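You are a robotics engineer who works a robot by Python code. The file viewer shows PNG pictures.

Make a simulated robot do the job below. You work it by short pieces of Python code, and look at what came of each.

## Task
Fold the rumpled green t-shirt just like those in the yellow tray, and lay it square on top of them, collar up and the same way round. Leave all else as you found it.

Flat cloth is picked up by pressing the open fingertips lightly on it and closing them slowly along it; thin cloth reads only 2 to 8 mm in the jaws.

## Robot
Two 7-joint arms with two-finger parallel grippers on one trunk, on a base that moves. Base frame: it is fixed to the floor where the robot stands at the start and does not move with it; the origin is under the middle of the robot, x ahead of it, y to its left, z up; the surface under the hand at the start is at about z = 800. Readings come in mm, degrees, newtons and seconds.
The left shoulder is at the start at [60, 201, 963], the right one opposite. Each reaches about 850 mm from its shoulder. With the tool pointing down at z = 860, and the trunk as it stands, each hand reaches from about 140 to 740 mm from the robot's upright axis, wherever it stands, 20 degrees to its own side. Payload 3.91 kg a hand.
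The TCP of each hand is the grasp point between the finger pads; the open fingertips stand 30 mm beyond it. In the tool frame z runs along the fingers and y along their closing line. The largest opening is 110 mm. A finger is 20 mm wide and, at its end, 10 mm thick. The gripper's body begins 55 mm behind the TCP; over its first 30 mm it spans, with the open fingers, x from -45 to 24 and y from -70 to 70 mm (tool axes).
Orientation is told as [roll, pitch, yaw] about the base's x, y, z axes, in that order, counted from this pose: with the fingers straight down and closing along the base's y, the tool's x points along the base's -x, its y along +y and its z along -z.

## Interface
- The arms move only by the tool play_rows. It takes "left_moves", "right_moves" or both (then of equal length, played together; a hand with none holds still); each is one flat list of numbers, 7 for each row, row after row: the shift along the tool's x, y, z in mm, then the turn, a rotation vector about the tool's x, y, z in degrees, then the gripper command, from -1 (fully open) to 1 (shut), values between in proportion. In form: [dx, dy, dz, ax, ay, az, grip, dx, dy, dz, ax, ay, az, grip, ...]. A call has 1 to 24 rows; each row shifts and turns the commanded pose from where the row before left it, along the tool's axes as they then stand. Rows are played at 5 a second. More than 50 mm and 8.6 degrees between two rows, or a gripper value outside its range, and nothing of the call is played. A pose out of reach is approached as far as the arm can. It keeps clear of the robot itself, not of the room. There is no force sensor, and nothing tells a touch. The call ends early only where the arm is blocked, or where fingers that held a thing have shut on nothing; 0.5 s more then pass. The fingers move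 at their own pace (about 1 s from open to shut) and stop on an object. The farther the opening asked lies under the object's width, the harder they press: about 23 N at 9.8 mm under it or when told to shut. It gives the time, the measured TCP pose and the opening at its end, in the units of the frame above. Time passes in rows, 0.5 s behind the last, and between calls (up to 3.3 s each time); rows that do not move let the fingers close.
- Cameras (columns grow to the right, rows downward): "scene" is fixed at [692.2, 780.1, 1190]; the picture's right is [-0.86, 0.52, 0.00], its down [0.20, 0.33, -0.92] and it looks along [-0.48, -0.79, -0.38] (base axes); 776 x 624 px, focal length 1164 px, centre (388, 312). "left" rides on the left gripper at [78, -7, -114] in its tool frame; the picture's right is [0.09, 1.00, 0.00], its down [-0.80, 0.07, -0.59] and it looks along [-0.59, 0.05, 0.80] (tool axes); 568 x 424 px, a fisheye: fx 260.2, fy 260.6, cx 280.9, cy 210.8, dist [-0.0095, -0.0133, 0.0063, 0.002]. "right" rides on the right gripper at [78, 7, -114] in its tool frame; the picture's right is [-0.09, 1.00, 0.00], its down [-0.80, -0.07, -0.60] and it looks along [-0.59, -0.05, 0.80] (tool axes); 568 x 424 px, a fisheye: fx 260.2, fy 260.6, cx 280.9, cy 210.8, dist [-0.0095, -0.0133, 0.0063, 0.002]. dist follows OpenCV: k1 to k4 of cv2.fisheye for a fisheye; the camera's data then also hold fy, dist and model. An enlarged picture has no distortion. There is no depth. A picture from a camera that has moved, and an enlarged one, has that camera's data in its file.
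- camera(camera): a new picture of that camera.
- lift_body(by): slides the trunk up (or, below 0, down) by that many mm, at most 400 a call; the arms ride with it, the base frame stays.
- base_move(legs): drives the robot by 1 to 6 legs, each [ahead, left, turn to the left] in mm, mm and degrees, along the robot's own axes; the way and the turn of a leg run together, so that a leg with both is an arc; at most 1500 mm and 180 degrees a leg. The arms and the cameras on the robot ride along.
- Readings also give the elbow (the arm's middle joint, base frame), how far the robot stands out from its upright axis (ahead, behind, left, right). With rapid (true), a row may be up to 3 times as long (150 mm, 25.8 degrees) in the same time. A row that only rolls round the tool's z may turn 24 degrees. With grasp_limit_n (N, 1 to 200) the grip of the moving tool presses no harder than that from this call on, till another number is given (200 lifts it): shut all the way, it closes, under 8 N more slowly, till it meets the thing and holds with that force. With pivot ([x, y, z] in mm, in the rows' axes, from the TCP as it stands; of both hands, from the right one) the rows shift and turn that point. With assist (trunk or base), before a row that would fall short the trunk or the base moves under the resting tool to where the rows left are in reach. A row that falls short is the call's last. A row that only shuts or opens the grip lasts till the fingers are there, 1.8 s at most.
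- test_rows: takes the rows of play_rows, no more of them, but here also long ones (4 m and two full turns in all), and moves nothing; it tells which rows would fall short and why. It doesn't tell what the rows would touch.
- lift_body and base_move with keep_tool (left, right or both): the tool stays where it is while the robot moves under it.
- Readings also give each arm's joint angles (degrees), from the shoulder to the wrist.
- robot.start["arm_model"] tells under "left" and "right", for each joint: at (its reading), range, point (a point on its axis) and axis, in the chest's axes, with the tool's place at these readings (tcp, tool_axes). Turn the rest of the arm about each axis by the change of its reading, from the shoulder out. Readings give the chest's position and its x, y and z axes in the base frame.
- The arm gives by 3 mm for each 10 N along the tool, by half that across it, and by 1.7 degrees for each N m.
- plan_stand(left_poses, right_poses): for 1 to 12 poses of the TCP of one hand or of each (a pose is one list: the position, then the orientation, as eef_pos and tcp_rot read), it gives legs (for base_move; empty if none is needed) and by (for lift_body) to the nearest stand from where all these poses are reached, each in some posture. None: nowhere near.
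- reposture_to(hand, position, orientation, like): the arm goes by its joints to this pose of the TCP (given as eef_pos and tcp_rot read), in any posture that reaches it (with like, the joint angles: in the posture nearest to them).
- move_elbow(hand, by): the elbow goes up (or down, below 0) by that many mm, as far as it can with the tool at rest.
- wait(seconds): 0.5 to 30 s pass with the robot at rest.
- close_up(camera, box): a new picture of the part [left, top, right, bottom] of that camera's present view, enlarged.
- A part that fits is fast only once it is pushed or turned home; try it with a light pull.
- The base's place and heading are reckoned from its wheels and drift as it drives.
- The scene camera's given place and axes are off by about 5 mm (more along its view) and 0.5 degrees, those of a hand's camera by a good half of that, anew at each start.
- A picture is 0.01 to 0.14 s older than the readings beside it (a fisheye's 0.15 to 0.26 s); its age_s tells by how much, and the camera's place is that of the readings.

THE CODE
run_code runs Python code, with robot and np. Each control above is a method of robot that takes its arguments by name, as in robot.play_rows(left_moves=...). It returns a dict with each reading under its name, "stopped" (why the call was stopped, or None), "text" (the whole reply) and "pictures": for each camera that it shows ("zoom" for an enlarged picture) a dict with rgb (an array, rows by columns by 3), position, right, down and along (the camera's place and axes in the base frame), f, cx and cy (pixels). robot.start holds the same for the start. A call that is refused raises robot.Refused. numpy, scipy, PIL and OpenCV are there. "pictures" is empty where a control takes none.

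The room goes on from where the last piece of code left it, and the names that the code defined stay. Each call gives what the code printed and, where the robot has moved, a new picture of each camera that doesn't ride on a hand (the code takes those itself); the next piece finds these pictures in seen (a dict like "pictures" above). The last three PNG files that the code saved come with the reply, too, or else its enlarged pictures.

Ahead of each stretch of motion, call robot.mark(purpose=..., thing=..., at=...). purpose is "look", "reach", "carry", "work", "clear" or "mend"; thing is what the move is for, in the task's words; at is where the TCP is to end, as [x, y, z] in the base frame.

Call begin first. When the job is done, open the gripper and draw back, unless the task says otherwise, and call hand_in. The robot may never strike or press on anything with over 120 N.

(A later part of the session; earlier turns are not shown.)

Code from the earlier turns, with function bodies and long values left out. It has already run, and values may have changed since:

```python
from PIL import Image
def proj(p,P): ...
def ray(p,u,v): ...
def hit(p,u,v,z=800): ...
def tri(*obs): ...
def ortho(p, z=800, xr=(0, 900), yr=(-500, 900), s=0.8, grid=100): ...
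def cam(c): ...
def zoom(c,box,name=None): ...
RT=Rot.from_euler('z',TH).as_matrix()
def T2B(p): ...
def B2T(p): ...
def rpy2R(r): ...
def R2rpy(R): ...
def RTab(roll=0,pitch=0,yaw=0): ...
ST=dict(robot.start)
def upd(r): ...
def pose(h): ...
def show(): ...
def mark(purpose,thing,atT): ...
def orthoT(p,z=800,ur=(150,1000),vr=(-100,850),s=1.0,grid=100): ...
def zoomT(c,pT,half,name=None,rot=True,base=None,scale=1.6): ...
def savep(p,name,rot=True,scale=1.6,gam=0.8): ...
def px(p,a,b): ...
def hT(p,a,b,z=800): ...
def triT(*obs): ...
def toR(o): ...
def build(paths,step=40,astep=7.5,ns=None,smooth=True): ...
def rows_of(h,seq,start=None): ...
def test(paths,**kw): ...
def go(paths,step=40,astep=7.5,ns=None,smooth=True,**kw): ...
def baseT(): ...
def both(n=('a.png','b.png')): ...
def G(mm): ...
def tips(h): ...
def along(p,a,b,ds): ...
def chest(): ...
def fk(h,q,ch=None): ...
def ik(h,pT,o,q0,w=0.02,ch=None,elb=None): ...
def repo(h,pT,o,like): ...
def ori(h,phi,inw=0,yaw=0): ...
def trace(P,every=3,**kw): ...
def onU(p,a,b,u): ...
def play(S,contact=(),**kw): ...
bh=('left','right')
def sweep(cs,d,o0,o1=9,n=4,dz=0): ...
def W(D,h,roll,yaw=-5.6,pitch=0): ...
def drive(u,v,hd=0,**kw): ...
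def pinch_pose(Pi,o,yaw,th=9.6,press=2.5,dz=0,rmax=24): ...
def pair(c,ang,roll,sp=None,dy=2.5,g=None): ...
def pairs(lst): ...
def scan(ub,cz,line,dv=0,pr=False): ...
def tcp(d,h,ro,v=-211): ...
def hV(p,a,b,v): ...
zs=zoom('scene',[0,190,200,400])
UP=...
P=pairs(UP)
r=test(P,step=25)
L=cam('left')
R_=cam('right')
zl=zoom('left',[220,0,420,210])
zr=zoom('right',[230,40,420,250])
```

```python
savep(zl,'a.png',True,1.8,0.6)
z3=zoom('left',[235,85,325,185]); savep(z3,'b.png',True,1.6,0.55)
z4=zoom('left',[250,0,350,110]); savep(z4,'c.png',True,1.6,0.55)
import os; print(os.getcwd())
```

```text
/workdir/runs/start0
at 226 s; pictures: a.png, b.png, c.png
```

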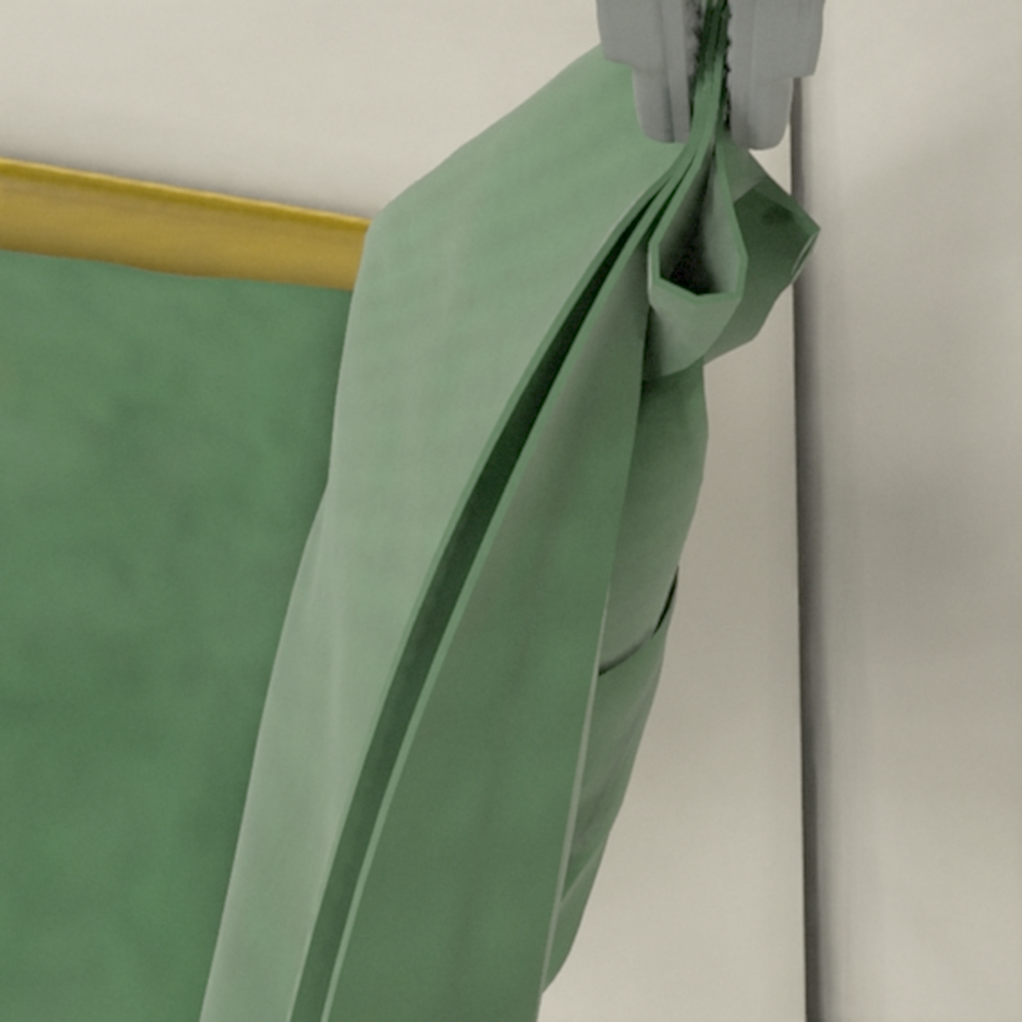

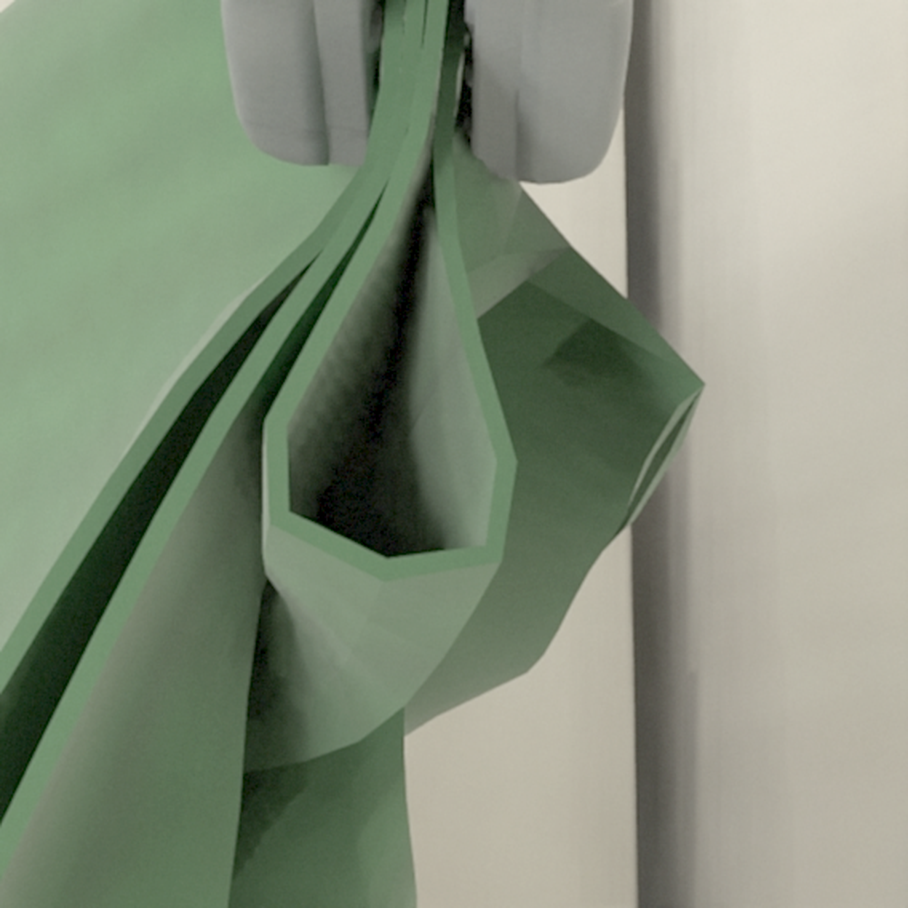

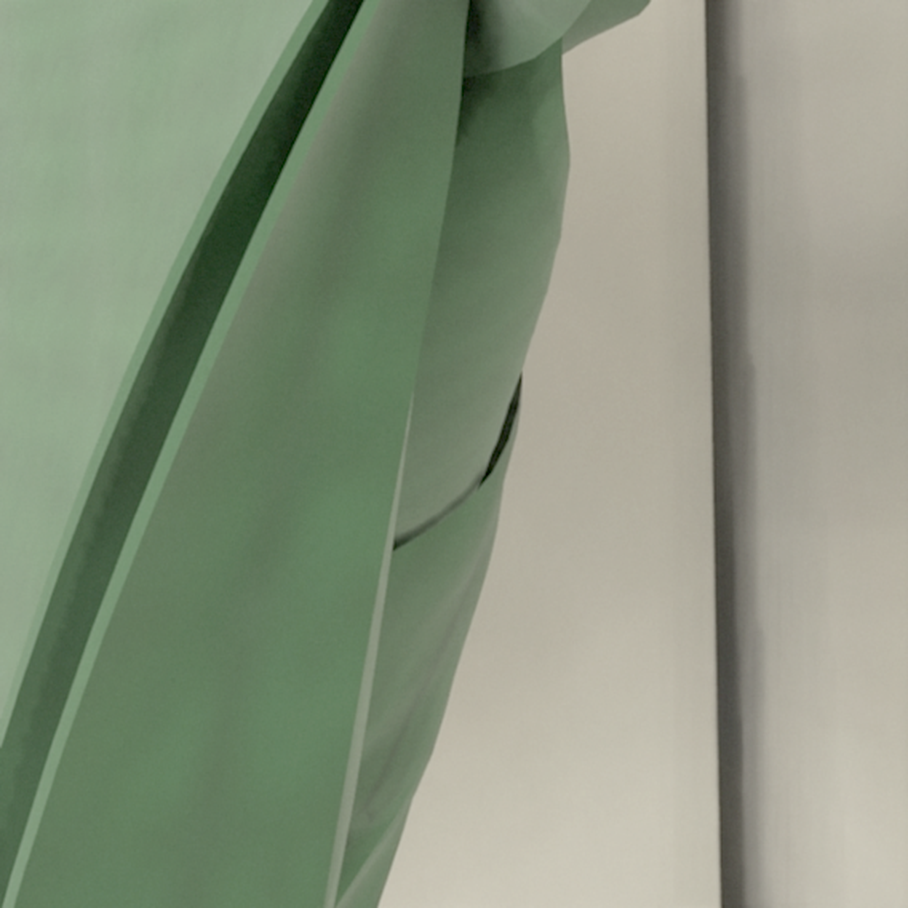

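```python
LD3=[(tcp(-12,314,-25,-212),84,-25),(tcp(42,280,-25,-212),86,-25),(tcp(126,207,-25,-211),89,-25),(tcp(205,124,-26,-210),90,-26)]
P=pairs(LD3); r=test(P,step=22)
if 'every row' in r['text']:
    mark('mend','folded green t-shirt',tcp(272,22,-35,-210))
    ok=go(P,step=[14,20,25,25],astep=4,contact=bh); show()
    L,R_=both()
```

```text
18 rows; every row is in reach
left T [ 484.1 -102.2  984. ] rpyT [-25.9  -0.   92.7] open 6.1 J [-53.6, 42.2, -42.4, 122.2, -13.5, 6.5, 125.1] elbT [ 230.  -94. 1435.]
right T [ 484.  -314.5  984.4] rpyT [-26.    0.3  87.4] open 4.8 J [-41.4, 36.9, -26.3, 122.1, -65.4, 14.1, -7.3] elbT [ 247. -377. 1437.]
baseT [  37.8 -204.4] 5.9 chest z 1137.2 out [480.0, 290.0, 300.0, 300.0] t 229.6 stopped None
at 230 s; pictures: scene, a.png, b.png
```

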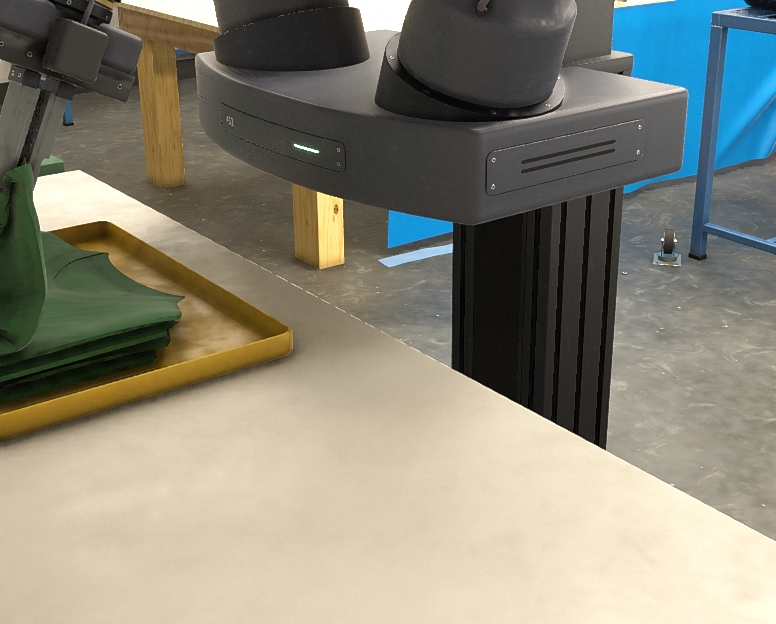

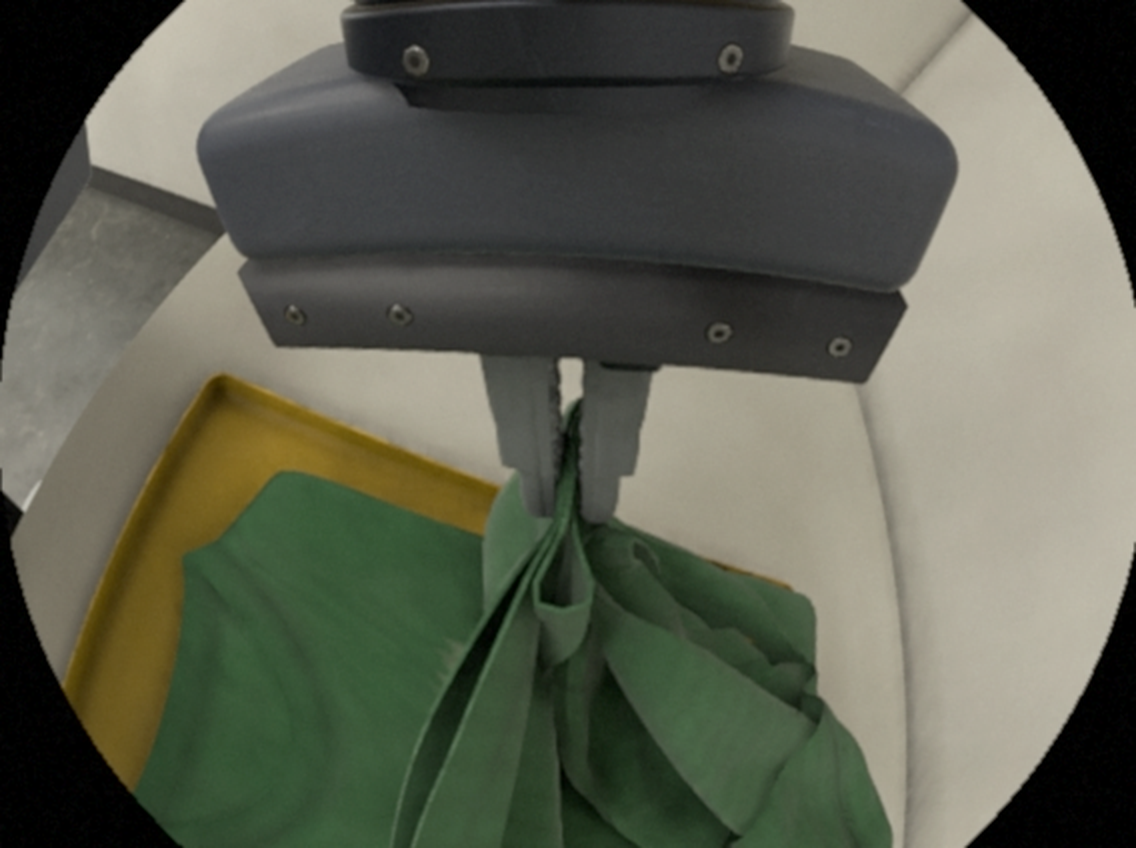

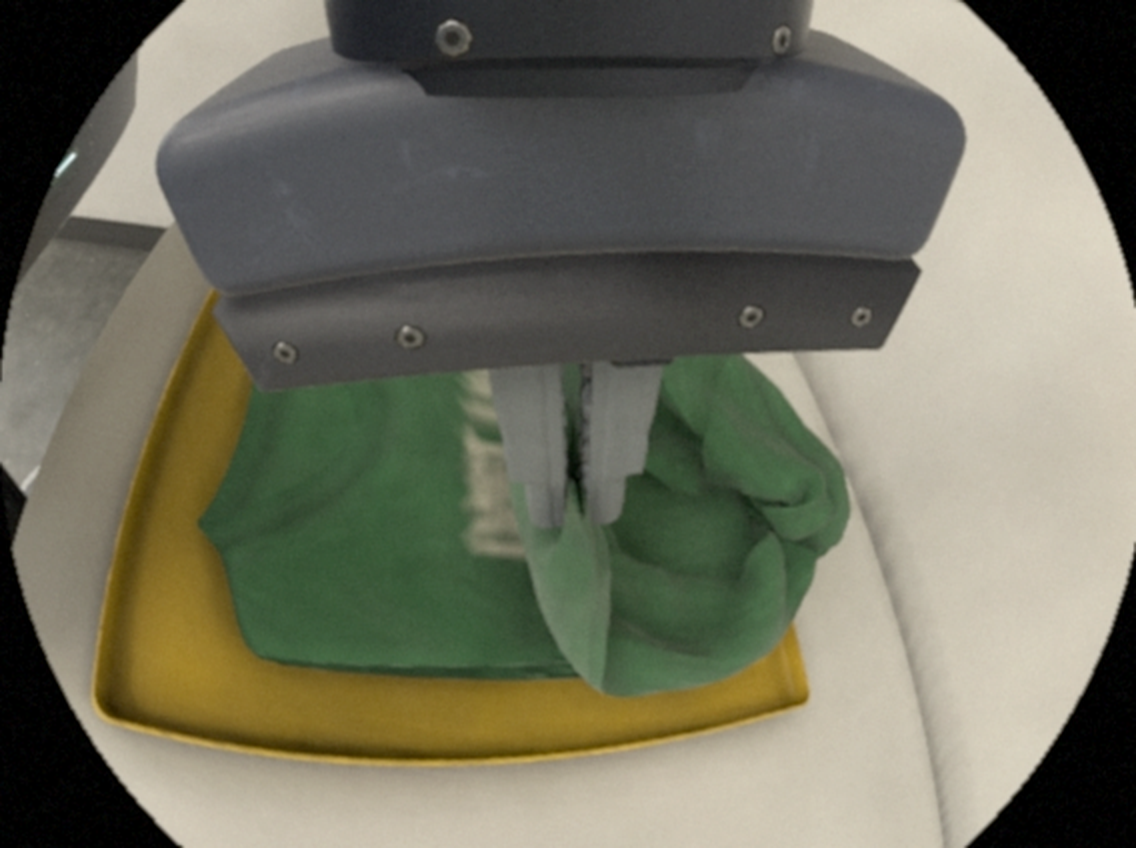

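```python
L=cam('left');R_=cam('right')
zl=zoom('left',[110,0,310,180]); savep(zl,'a.png',True,1.9,0.65)
zr=zoom('right',[125,60,305,250]); savep(zr,'b.png',True,1.9,0.65)
a=orthoT(L,855,(330,860),(-420,0),1.6,50); b=orthoT(R_,855,(330,860),(-420,0),1.6,50)
im=Image.new('RGB',(a.width*2,a.height)); im.paste(a,(0,0)); im.paste(b,(a.width,0)); im.save('c.png')
zlD,zrD,LD_,RD_=zl,zr,L,R_
```

```text
at 230 s; pictures: a.png, b.png, c.png
```

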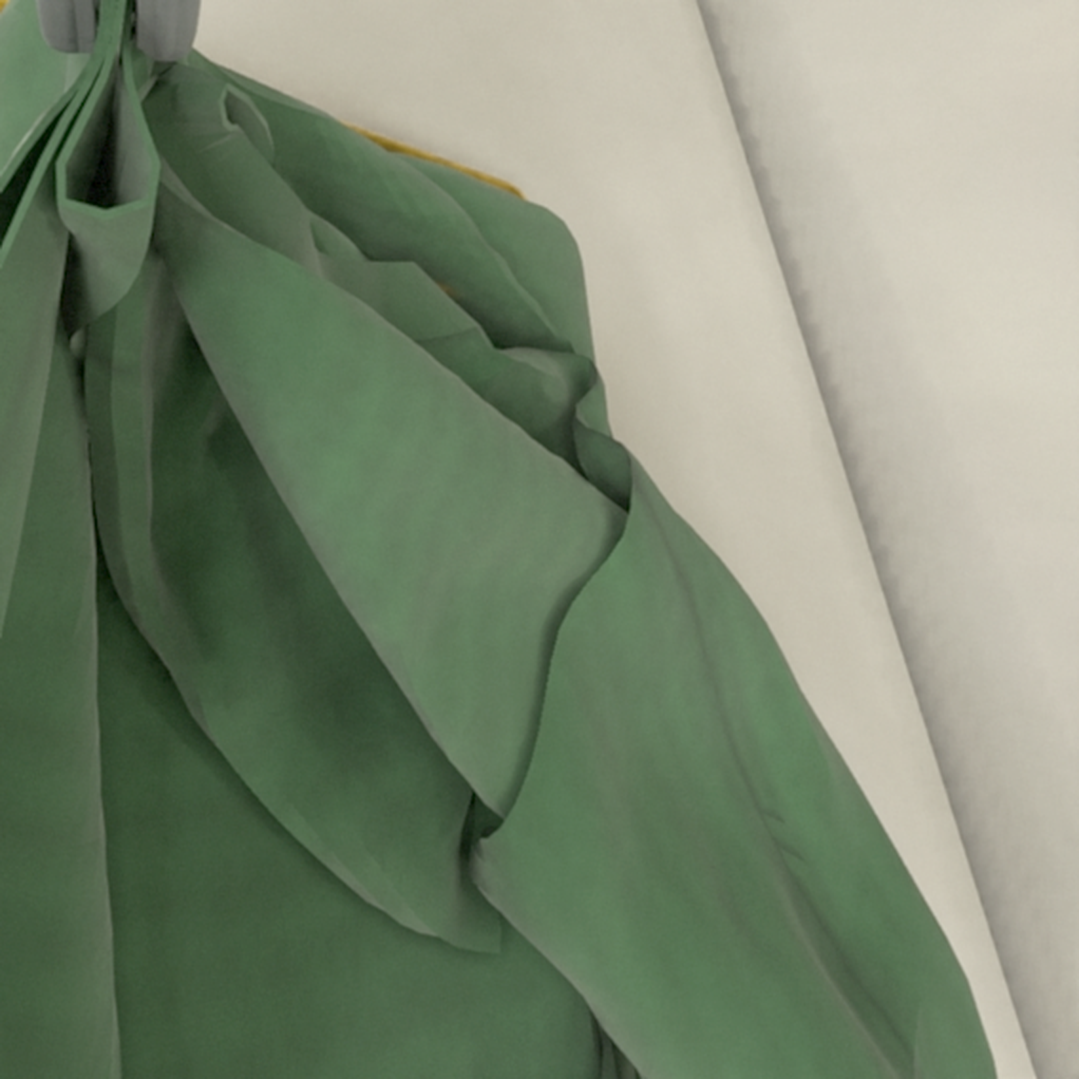

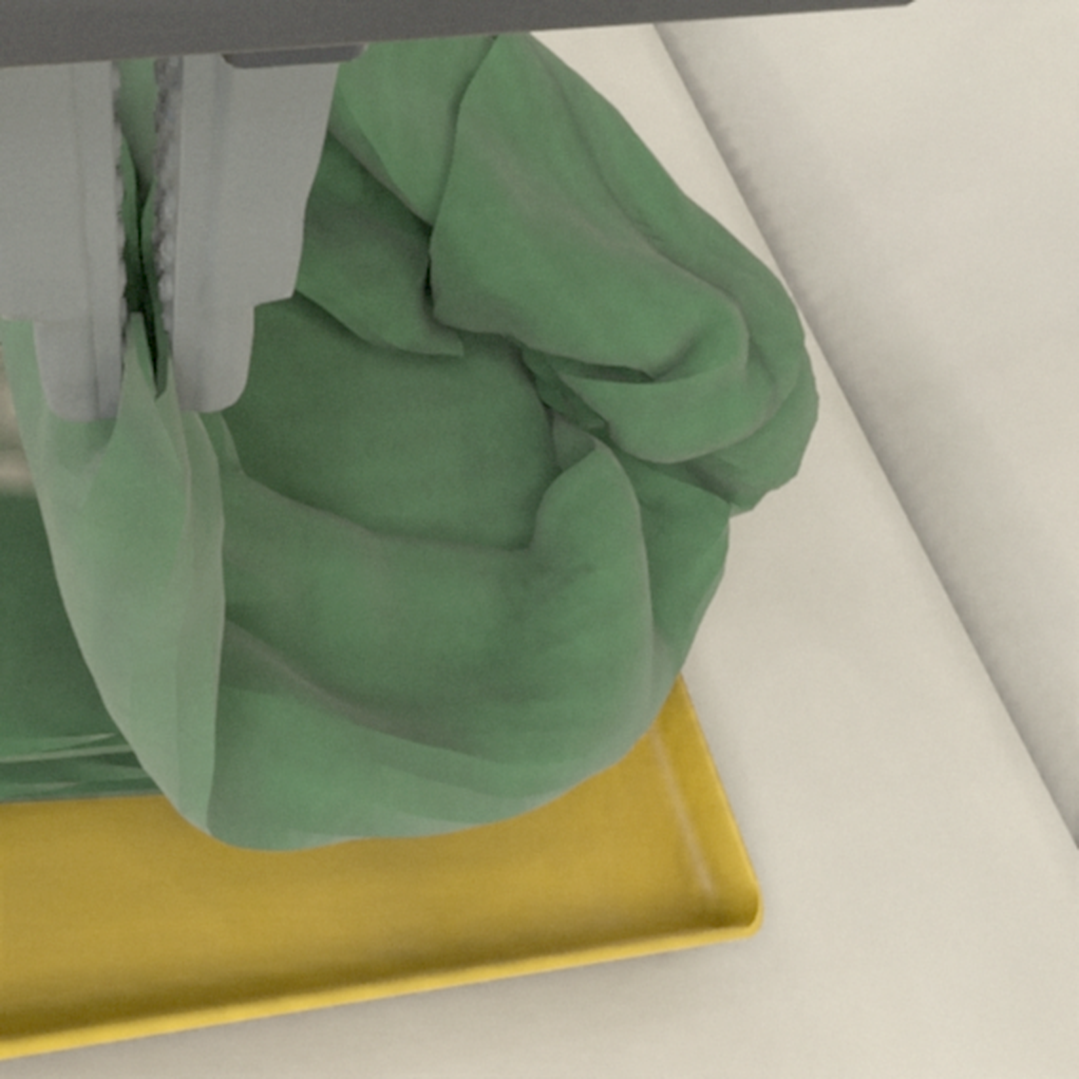

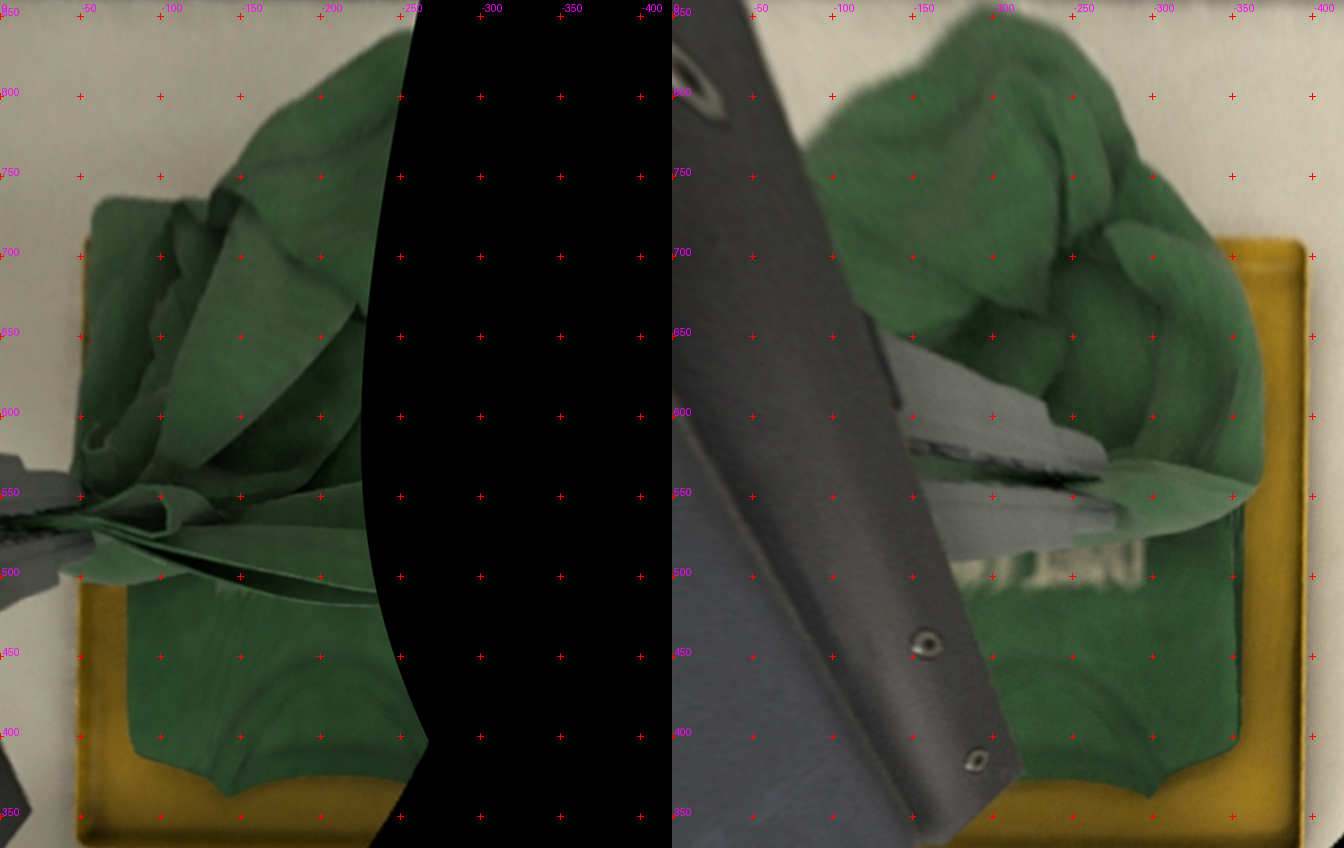

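```python
LD4=[(tcp(250,62,-30,-210),90,-30),(tcp(273,22,-35,-210),90,-35)]
P=pairs(LD4); r=test(P,step=18)
if 'every row' in r['text']:
    ok=go(P,step=[20,12],astep=4,contact=bh); show()
    L,R_=both()
```

```text
8 rows; left hand would fall short: row 7 (row 7: the arm would meet the other arm; short by 9.0 mm and 1.0 degrees; another posture of the arm reaches the last pose; with assist the robot looks for a place from which the rows are in reach)
at 230 s; pictures: scene
```

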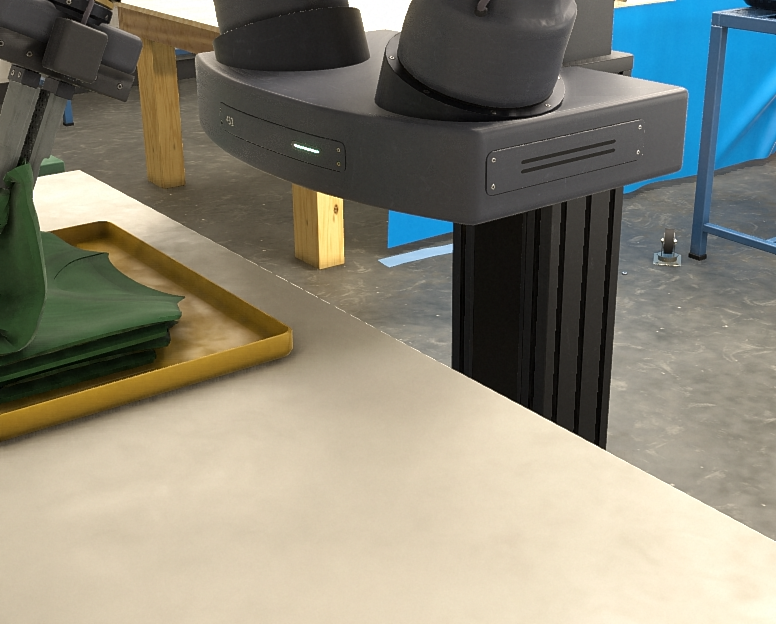

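```python
for ro1,ro2 in ((-27,-28),(-25,-24),(-22,-18)):
    LD4=[(tcp(250,62,ro1,-210),90,ro1),(tcp(273,22,ro2,-210),90,ro2)]
    P=pairs(LD4); print(ro1,ro2); trace(P,every=8,step=18); r=test(P,step=18)
```

```text
-27 -28
left
   [ 416. -104.  881.] [-55  64 -39 134  -5 -24 131] 0.0 [ 272. -192. 1359.]
right
   [ 416. -316.  881.] [ -21   53   -4  134 -137   36   65] 0.0 [ 347. -392. 1363.]
8 rows; every row is in reach
-25 -24
left
   [ 418. -104.  882.] [-52  61 -38 132  -8 -17 130] 0.0 [ 280. -169. 1371.]
right
   [ 418. -316.  882.] [-64  73 -52 132 -44 -26  -5] 0.0 [ 237. -172. 1331.]
8 rows; every row is in reach
-22 -18
left
   [ 421. -104.  884.] [-46  56 -34 128 -11  -7 128] 0.0 [ 292. -134. 1382.]
right
   [ 421. -316.  884.] [-55  63 -45 128 -58 -14   0] 0.0 [ 268. -231. 1366.]
8 rows; every row is in reach
at 230 s; pictures: scene
```

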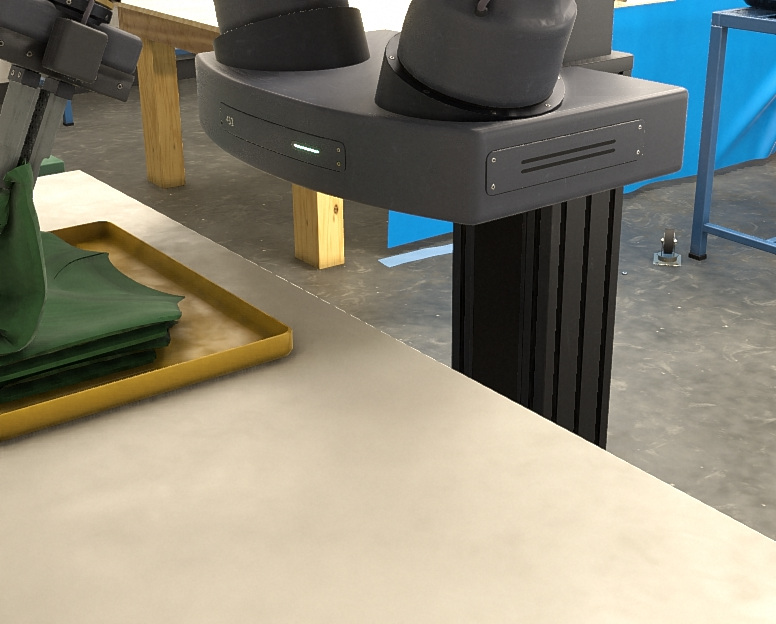

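```python
LD4=[(tcp(250,62,-28,-210),90,-28),(tcp(273,22,-28,-210),90,-28)]
P=pairs(LD4); r=test(P,step=[20,12])
if 'every row' in r['text']:
    ok=go(P,step=[20,12],astep=4,contact=bh); show()
    L,R_=both()
```

```text
8 rows; every row is in reach
left T [ 415.6 -103.1  882.4] rpyT [-28.5   0.1  92.6] open 7.1 J [-23.7, 52.8, -6.6, 134.3, 41.2, -35.9, 68.4] elbT [ 342.  -39. 1367.]
right T [ 415.  -313.8  882.4] rpyT [-28.    0.1  87.5] open 4.9 J [-70.6, 80.9, -56.4, 134.1, -39.5, -33.5, -1.5] elbT [ 206. -132. 1295.]
baseT [  37.8 -204.4] 5.9 chest z 1137.2 out [410.0, 290.0, 290.0, 290.0] t 233.7 stopped None
at 234 s; pictures: scene, a.png, b.png
```

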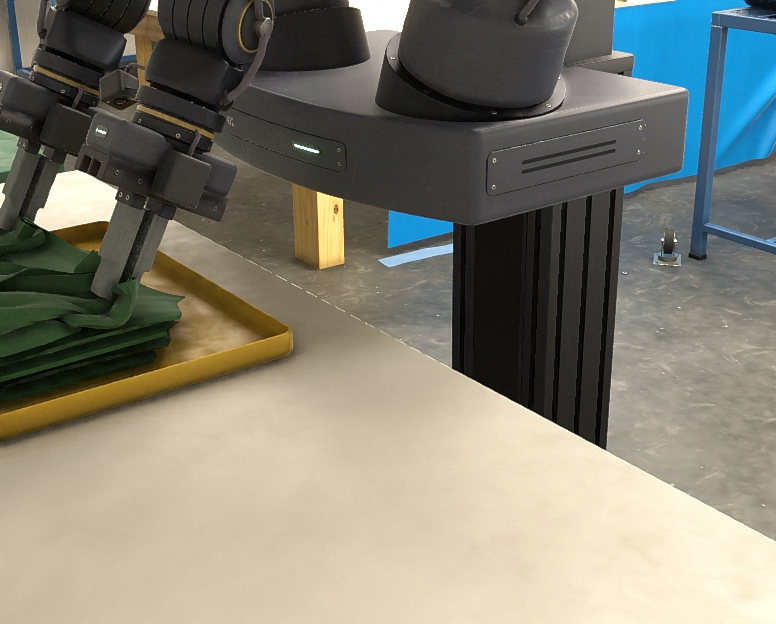

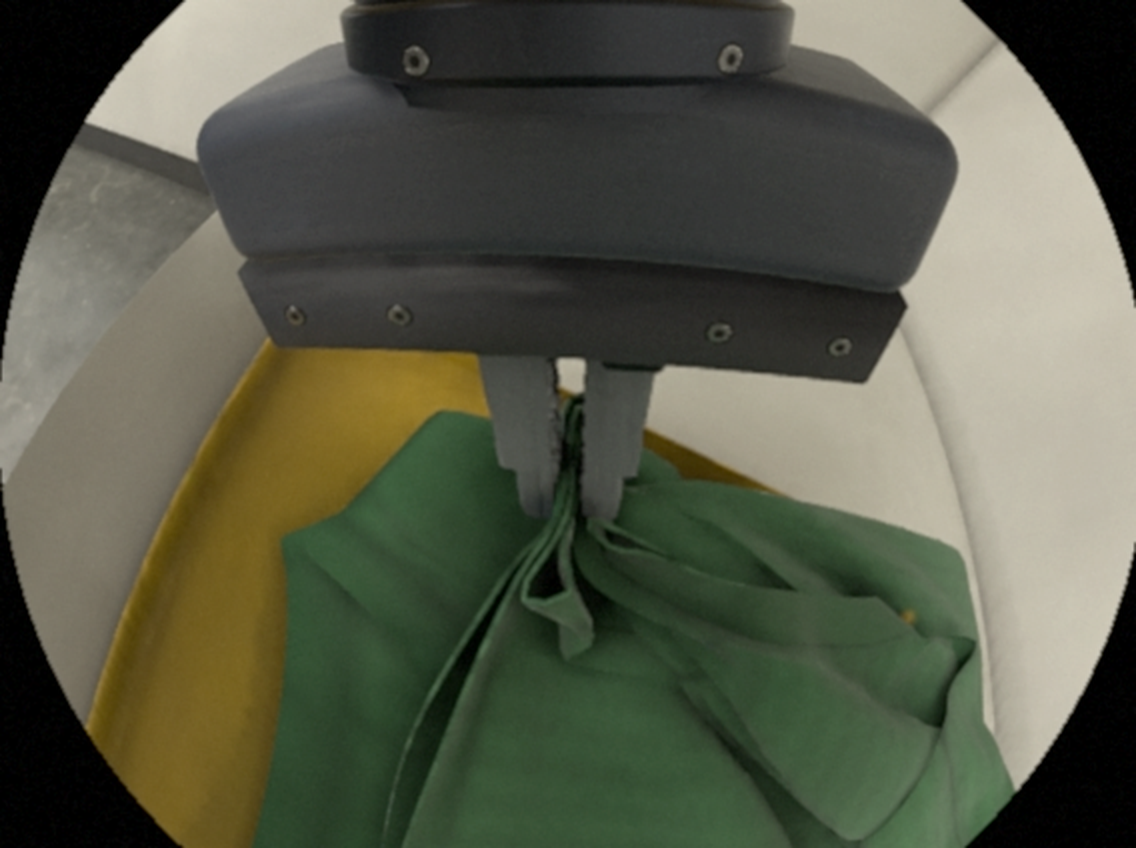

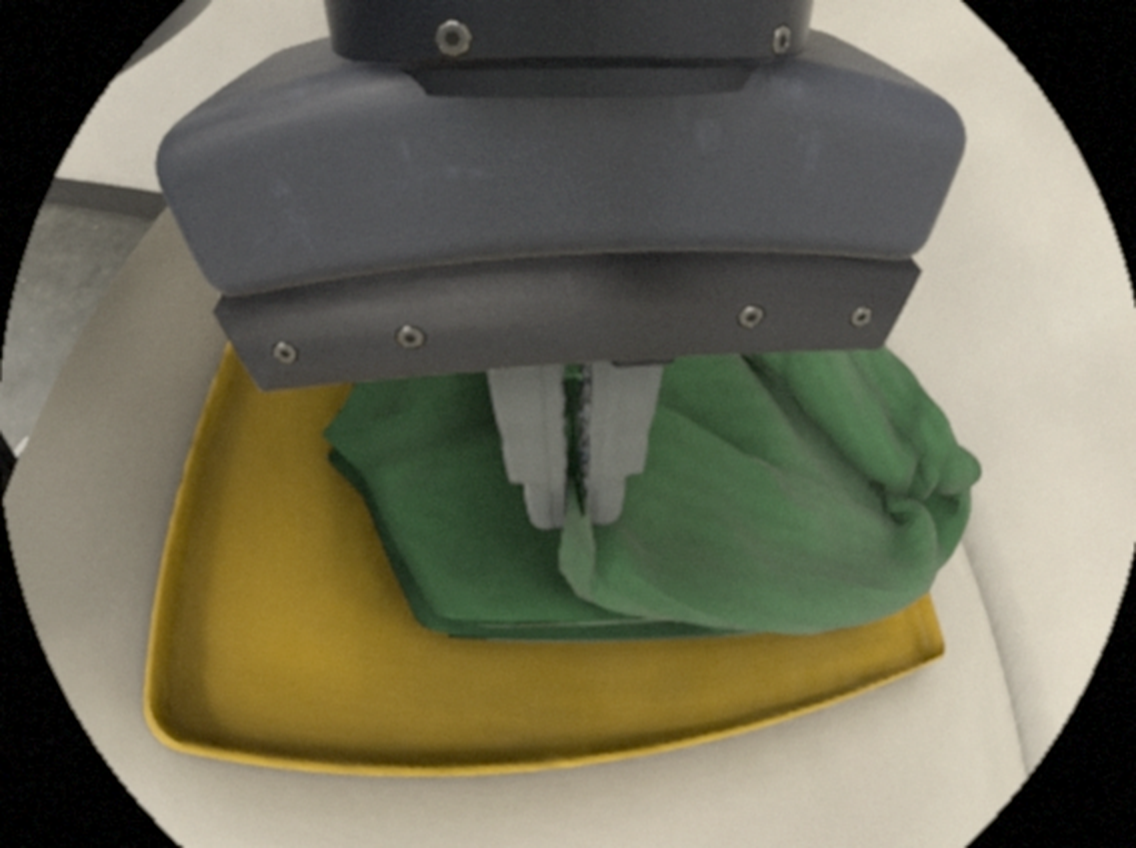

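```python
def backoff(h,d): 
    p,R=pose(h); return B2T(p-R[:,2]*d)
pl=B2T(pose('left')[0]); pr=B2T(pose('right')[0])
P={'left':[(pl+[0,0,1],None,G(26)),(backoff('left',40),None,G(34)),([410,-98,985],[-14,0,91],G(44)),([450,-95,1040],[-4,0,90],G(50))],
   'right':[(pr+[0,0,1],None,G(26)),(backoff('right',40),None,G(34)),([440,-325,1000],[-14,0,88],G(44)),([600,-320,1090],[-4,0,90],G(50))]}
trace(P,every=2,step=30); r=test(P,step=30)
```

```text
left
   [ 406. -104.  897.] [-26  50  -7 136  43 -35  68] 0.0 [ 329.  -38. 1380.]
   [ 398. -103.  936.] [-35  40 -14 137  59 -22  53] 0.0 [ 274.  -36. 1423.]
   [406. -99. 971.] [-26  30  -5 132 109 -24  -2] 0.0 [ 249.   23. 1437.]
   [415. -97. 995.] [-16  27   5 126 128 -33 -24] 0.0 [ 243.   55. 1436.]
   [ 426.  -96. 1012.] [-13  26   9 122 136 -39 -34] 0.0 [ 241.   66. 1434.]
   [ 438.  -96. 1026.] [-10  26  12 117 141 -45 -40] 0.0 [ 244.   71. 1431.]
   [ 450.  -95. 1040.] [ -9  27  13 111 146 -51 -46] 0.0 [ 248.   74. 1428.]
right
   [ 406. -313.  896.] [-73  78 -57 136 -41 -32  -1] 0.0 [ 195. -139. 1313.]
   [ 400. -315.  938.] [-71  59 -56 137 -57 -18   3] 0.0 [ 192. -212. 1393.]
   [ 425. -323.  982.] [ -76   62  -74  128 -107  -34   46] 0.0 [ 169. -191. 1384.]
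   [ 457. -325. 1015.] [ -74   64  -81  118 -120  -48   56] 0.0 [ 182. -186. 1375.]
   [ 500. -324. 1042.] [ -68   65  -82  105 -126  -58   61] 0.0 [ 211. -191. 1367.]
   [ 551. -322. 1066.] [ -60   67  -82   90 -129  -68   66] 0.0 [ 251. -203. 1355.]
   [ 600. -320. 1090.] [ -51   68  -81   73 -131  -78   72] 0.0 [ 292. -224. 1339.]
14 rows; every row is in reach
at 236 s; pictures: scene
```

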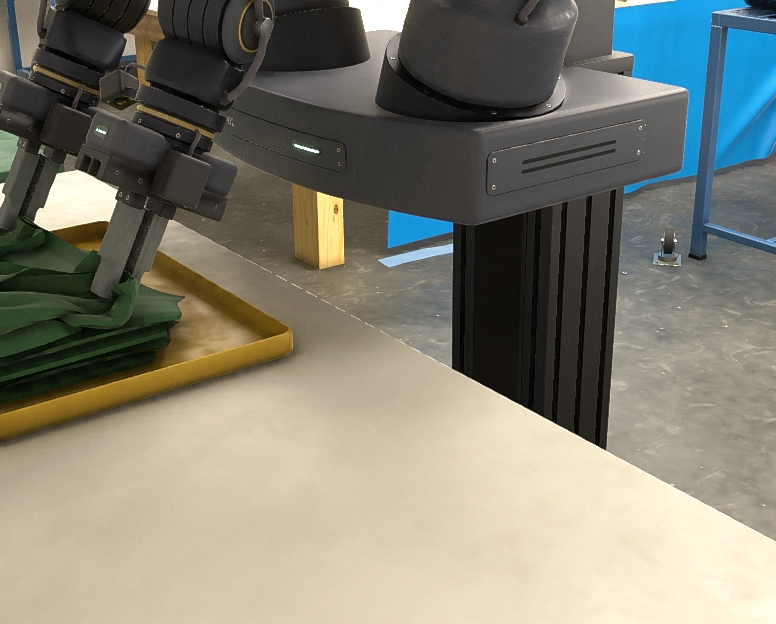

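```python
P={'left':[(pl+[0,0,1],None,G(26)),(backoff('left',40),None,G(34)),([402,-103,945],[-22,0,92],G(40))],
   'right':[(pr+[0,0,1],None,G(26)),(backoff('right',40),None,G(34)),([404,-316,945],[-22,0,88],G(40))]}
r=test(P,step=20)
if 'every row' in r['text']:
    mark('clear','hem of the green t-shirt',[403,-210,945])
    ok=go({h:P[h][:1] for h in bh},ns=[1],contact=bh)
    ok=go({h:P[h][1:] for h in bh},step=16,contact=bh); show()
    L,R_=both()
```

```text
5 rows; every row is in reach
left T [ 401.5 -101.5  945. ] rpyT [-22.1   0.1  92.2] open 40.1 J [-42.4, 38.5, -23.2, 135.5, 72.7, -13.9, 40.1] elbT [ 251.  -50. 1434.]
right T [ 403.1 -314.7  945.9] rpyT [-22.    0.1  88.1] open 40.1 J [-65.4, 50.8, -50.7, 135.0, -68.9, -8.9, 8.3] elbT [ 204. -260. 1420.]
baseT [  37.8 -204.4] 5.9 chest z 1136.9 out [410.0, 290.0, 300.0, 290.0] t 238.9 stopped None
at 239 s; pictures: scene, a.png, b.png
```

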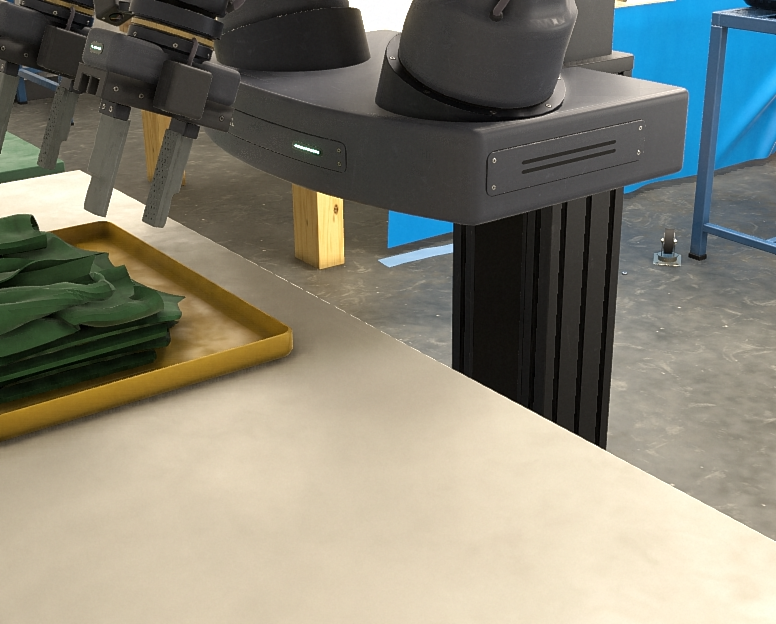

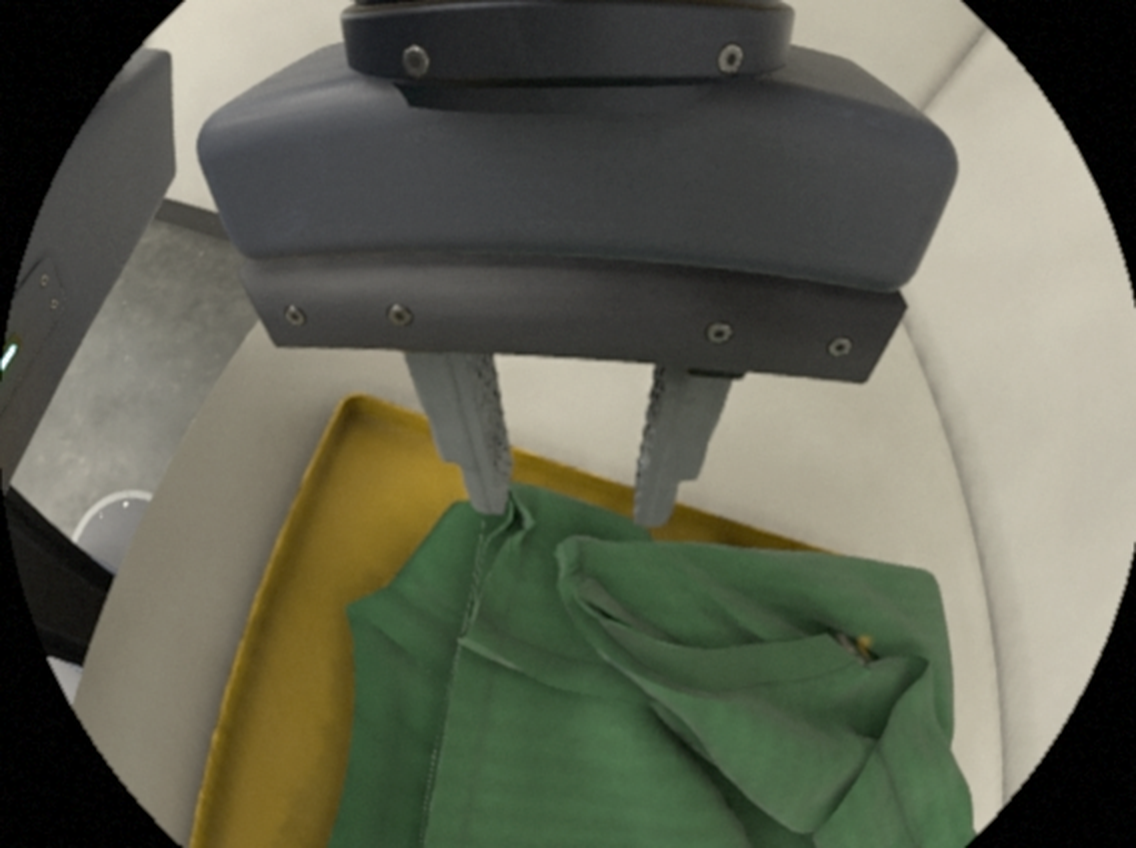

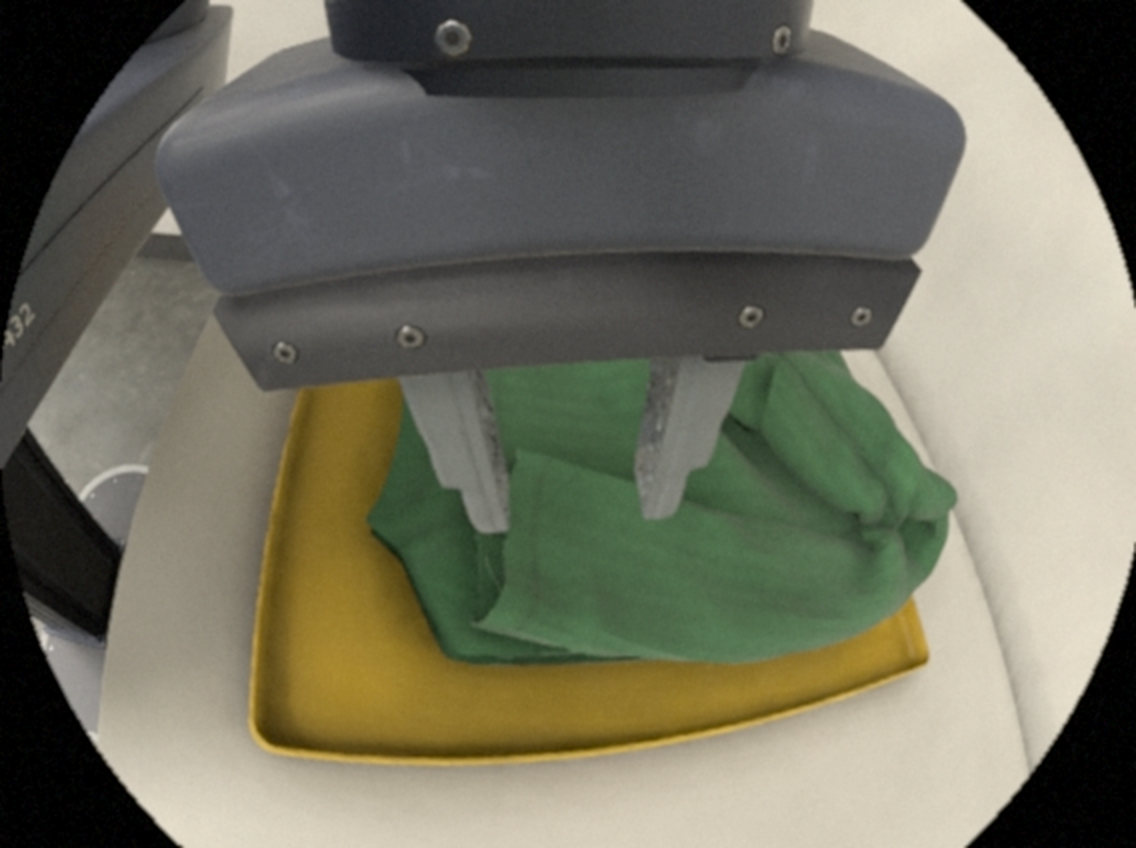

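```python
tg={'right':([610,-290,1070],[-2,0,90],[-5,35,15,90,-20,55,-60]),'left':([470,-95,1030],[-2,0,90],[-10,30,0,110,0,45,90])}
QN={}
for h,(p,o,s) in tg.items():
    q,e,el=ik(h,p,o,s); QN[h]=q; print(h,q,e,el)
    q1=np.array(ST[h+'_joint angles'])
    for t in np.linspace(0,1,7):
        a,B,pts=fk(h,q1*(1-t)+q*t); print('   ',B2T(a).round(),R2rpy(RT.T@B).round(),B2T(pts[3]).round())
```

```text
right [-12.7  48.4   9.1  68.  -28.   71.2 -60.5] 0.0 [ 342. -435. 1367.]
    [ 402. -315.  946.] [-22.   0.  88.] [ 205. -260. 1419.]
    [ 464. -303.  950.] [-26.   6.  90.] [ 239. -280. 1414.]
    [ 514. -292.  958.] [-26.  10.  89.] [ 270. -304. 1407.]
    [ 552. -284.  973.] [-24.  12.  88.] [ 296. -333. 1398.]
    [ 579. -280.  995.] [-18.  11.  87.] [ 317. -365. 1389.]
    [ 597. -281. 1027.] [-10.   8.  88.] [ 332. -399. 1378.]
    [ 610. -290. 1070.] [-2. -0. 90.] [ 342. -435. 1367.]
left [-28.3  31.4 -13.9 106.5 -17.1  47.9 117.9] 0.0 [ 251.   13. 1437.]
    [ 401. -102.  946.] [-22.   0.  92.] [ 251.  -50. 1434.]
    [ 421. -146.  958.] [-21.  11.  88.] [ 253.  -39. 1435.]
    [ 431. -175.  973.] [-18.  18.  85.] [ 254.  -28. 1435.]
    [ 435. -183.  987.] [-13.  20.  84.] [ 254.  -18. 1436.]
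    [ 440. -171.  999.] [-7. 18. 84.] [ 254.   -7. 1436.]
    [ 451. -141. 1011.] [-3. 11. 86.] [ 253.    3. 1437.]
    [ 470.  -95. 1030.] [-2. -0. 90.] [ 251.   13. 1437.]
at 239 s; pictures: none, as the robot has not moved
```

```python
mark('mend','shoulders of the green t-shirt',tg['right'][0])
repo('right',tg['right'][0],tg['right'][1],QN['right'])
mark('mend','shoulders of the green t-shirt',tg['left'][0])
repo('left',tg['left'][0],tg['left'][1],QN['left']); show()
L,R_=both()
```

```text
left T [ 470.1  -94.9 1029.9] rpyT [-2.   0.  90.2] open 40.1 J [-28.8, 31.1, -14.4, 106.9, -17.0, 47.6, 118.1] elbT [ 249.   13. 1438.]
right T [ 609.7 -289.6 1069.2] rpyT [-2.  -0.1 89.9] open 40.1 J [-12.7, 48.0, 9.0, 68.7, -27.9, 70.7, -60.3] elbT [ 340. -436. 1369.]
baseT [  37.8 -204.4] 5.9 chest z 1137.5 out [630.0, 290.0, 300.0, 300.0] t 244.6 stopped None
at 245 s; pictures: scene, a.png, b.png
```

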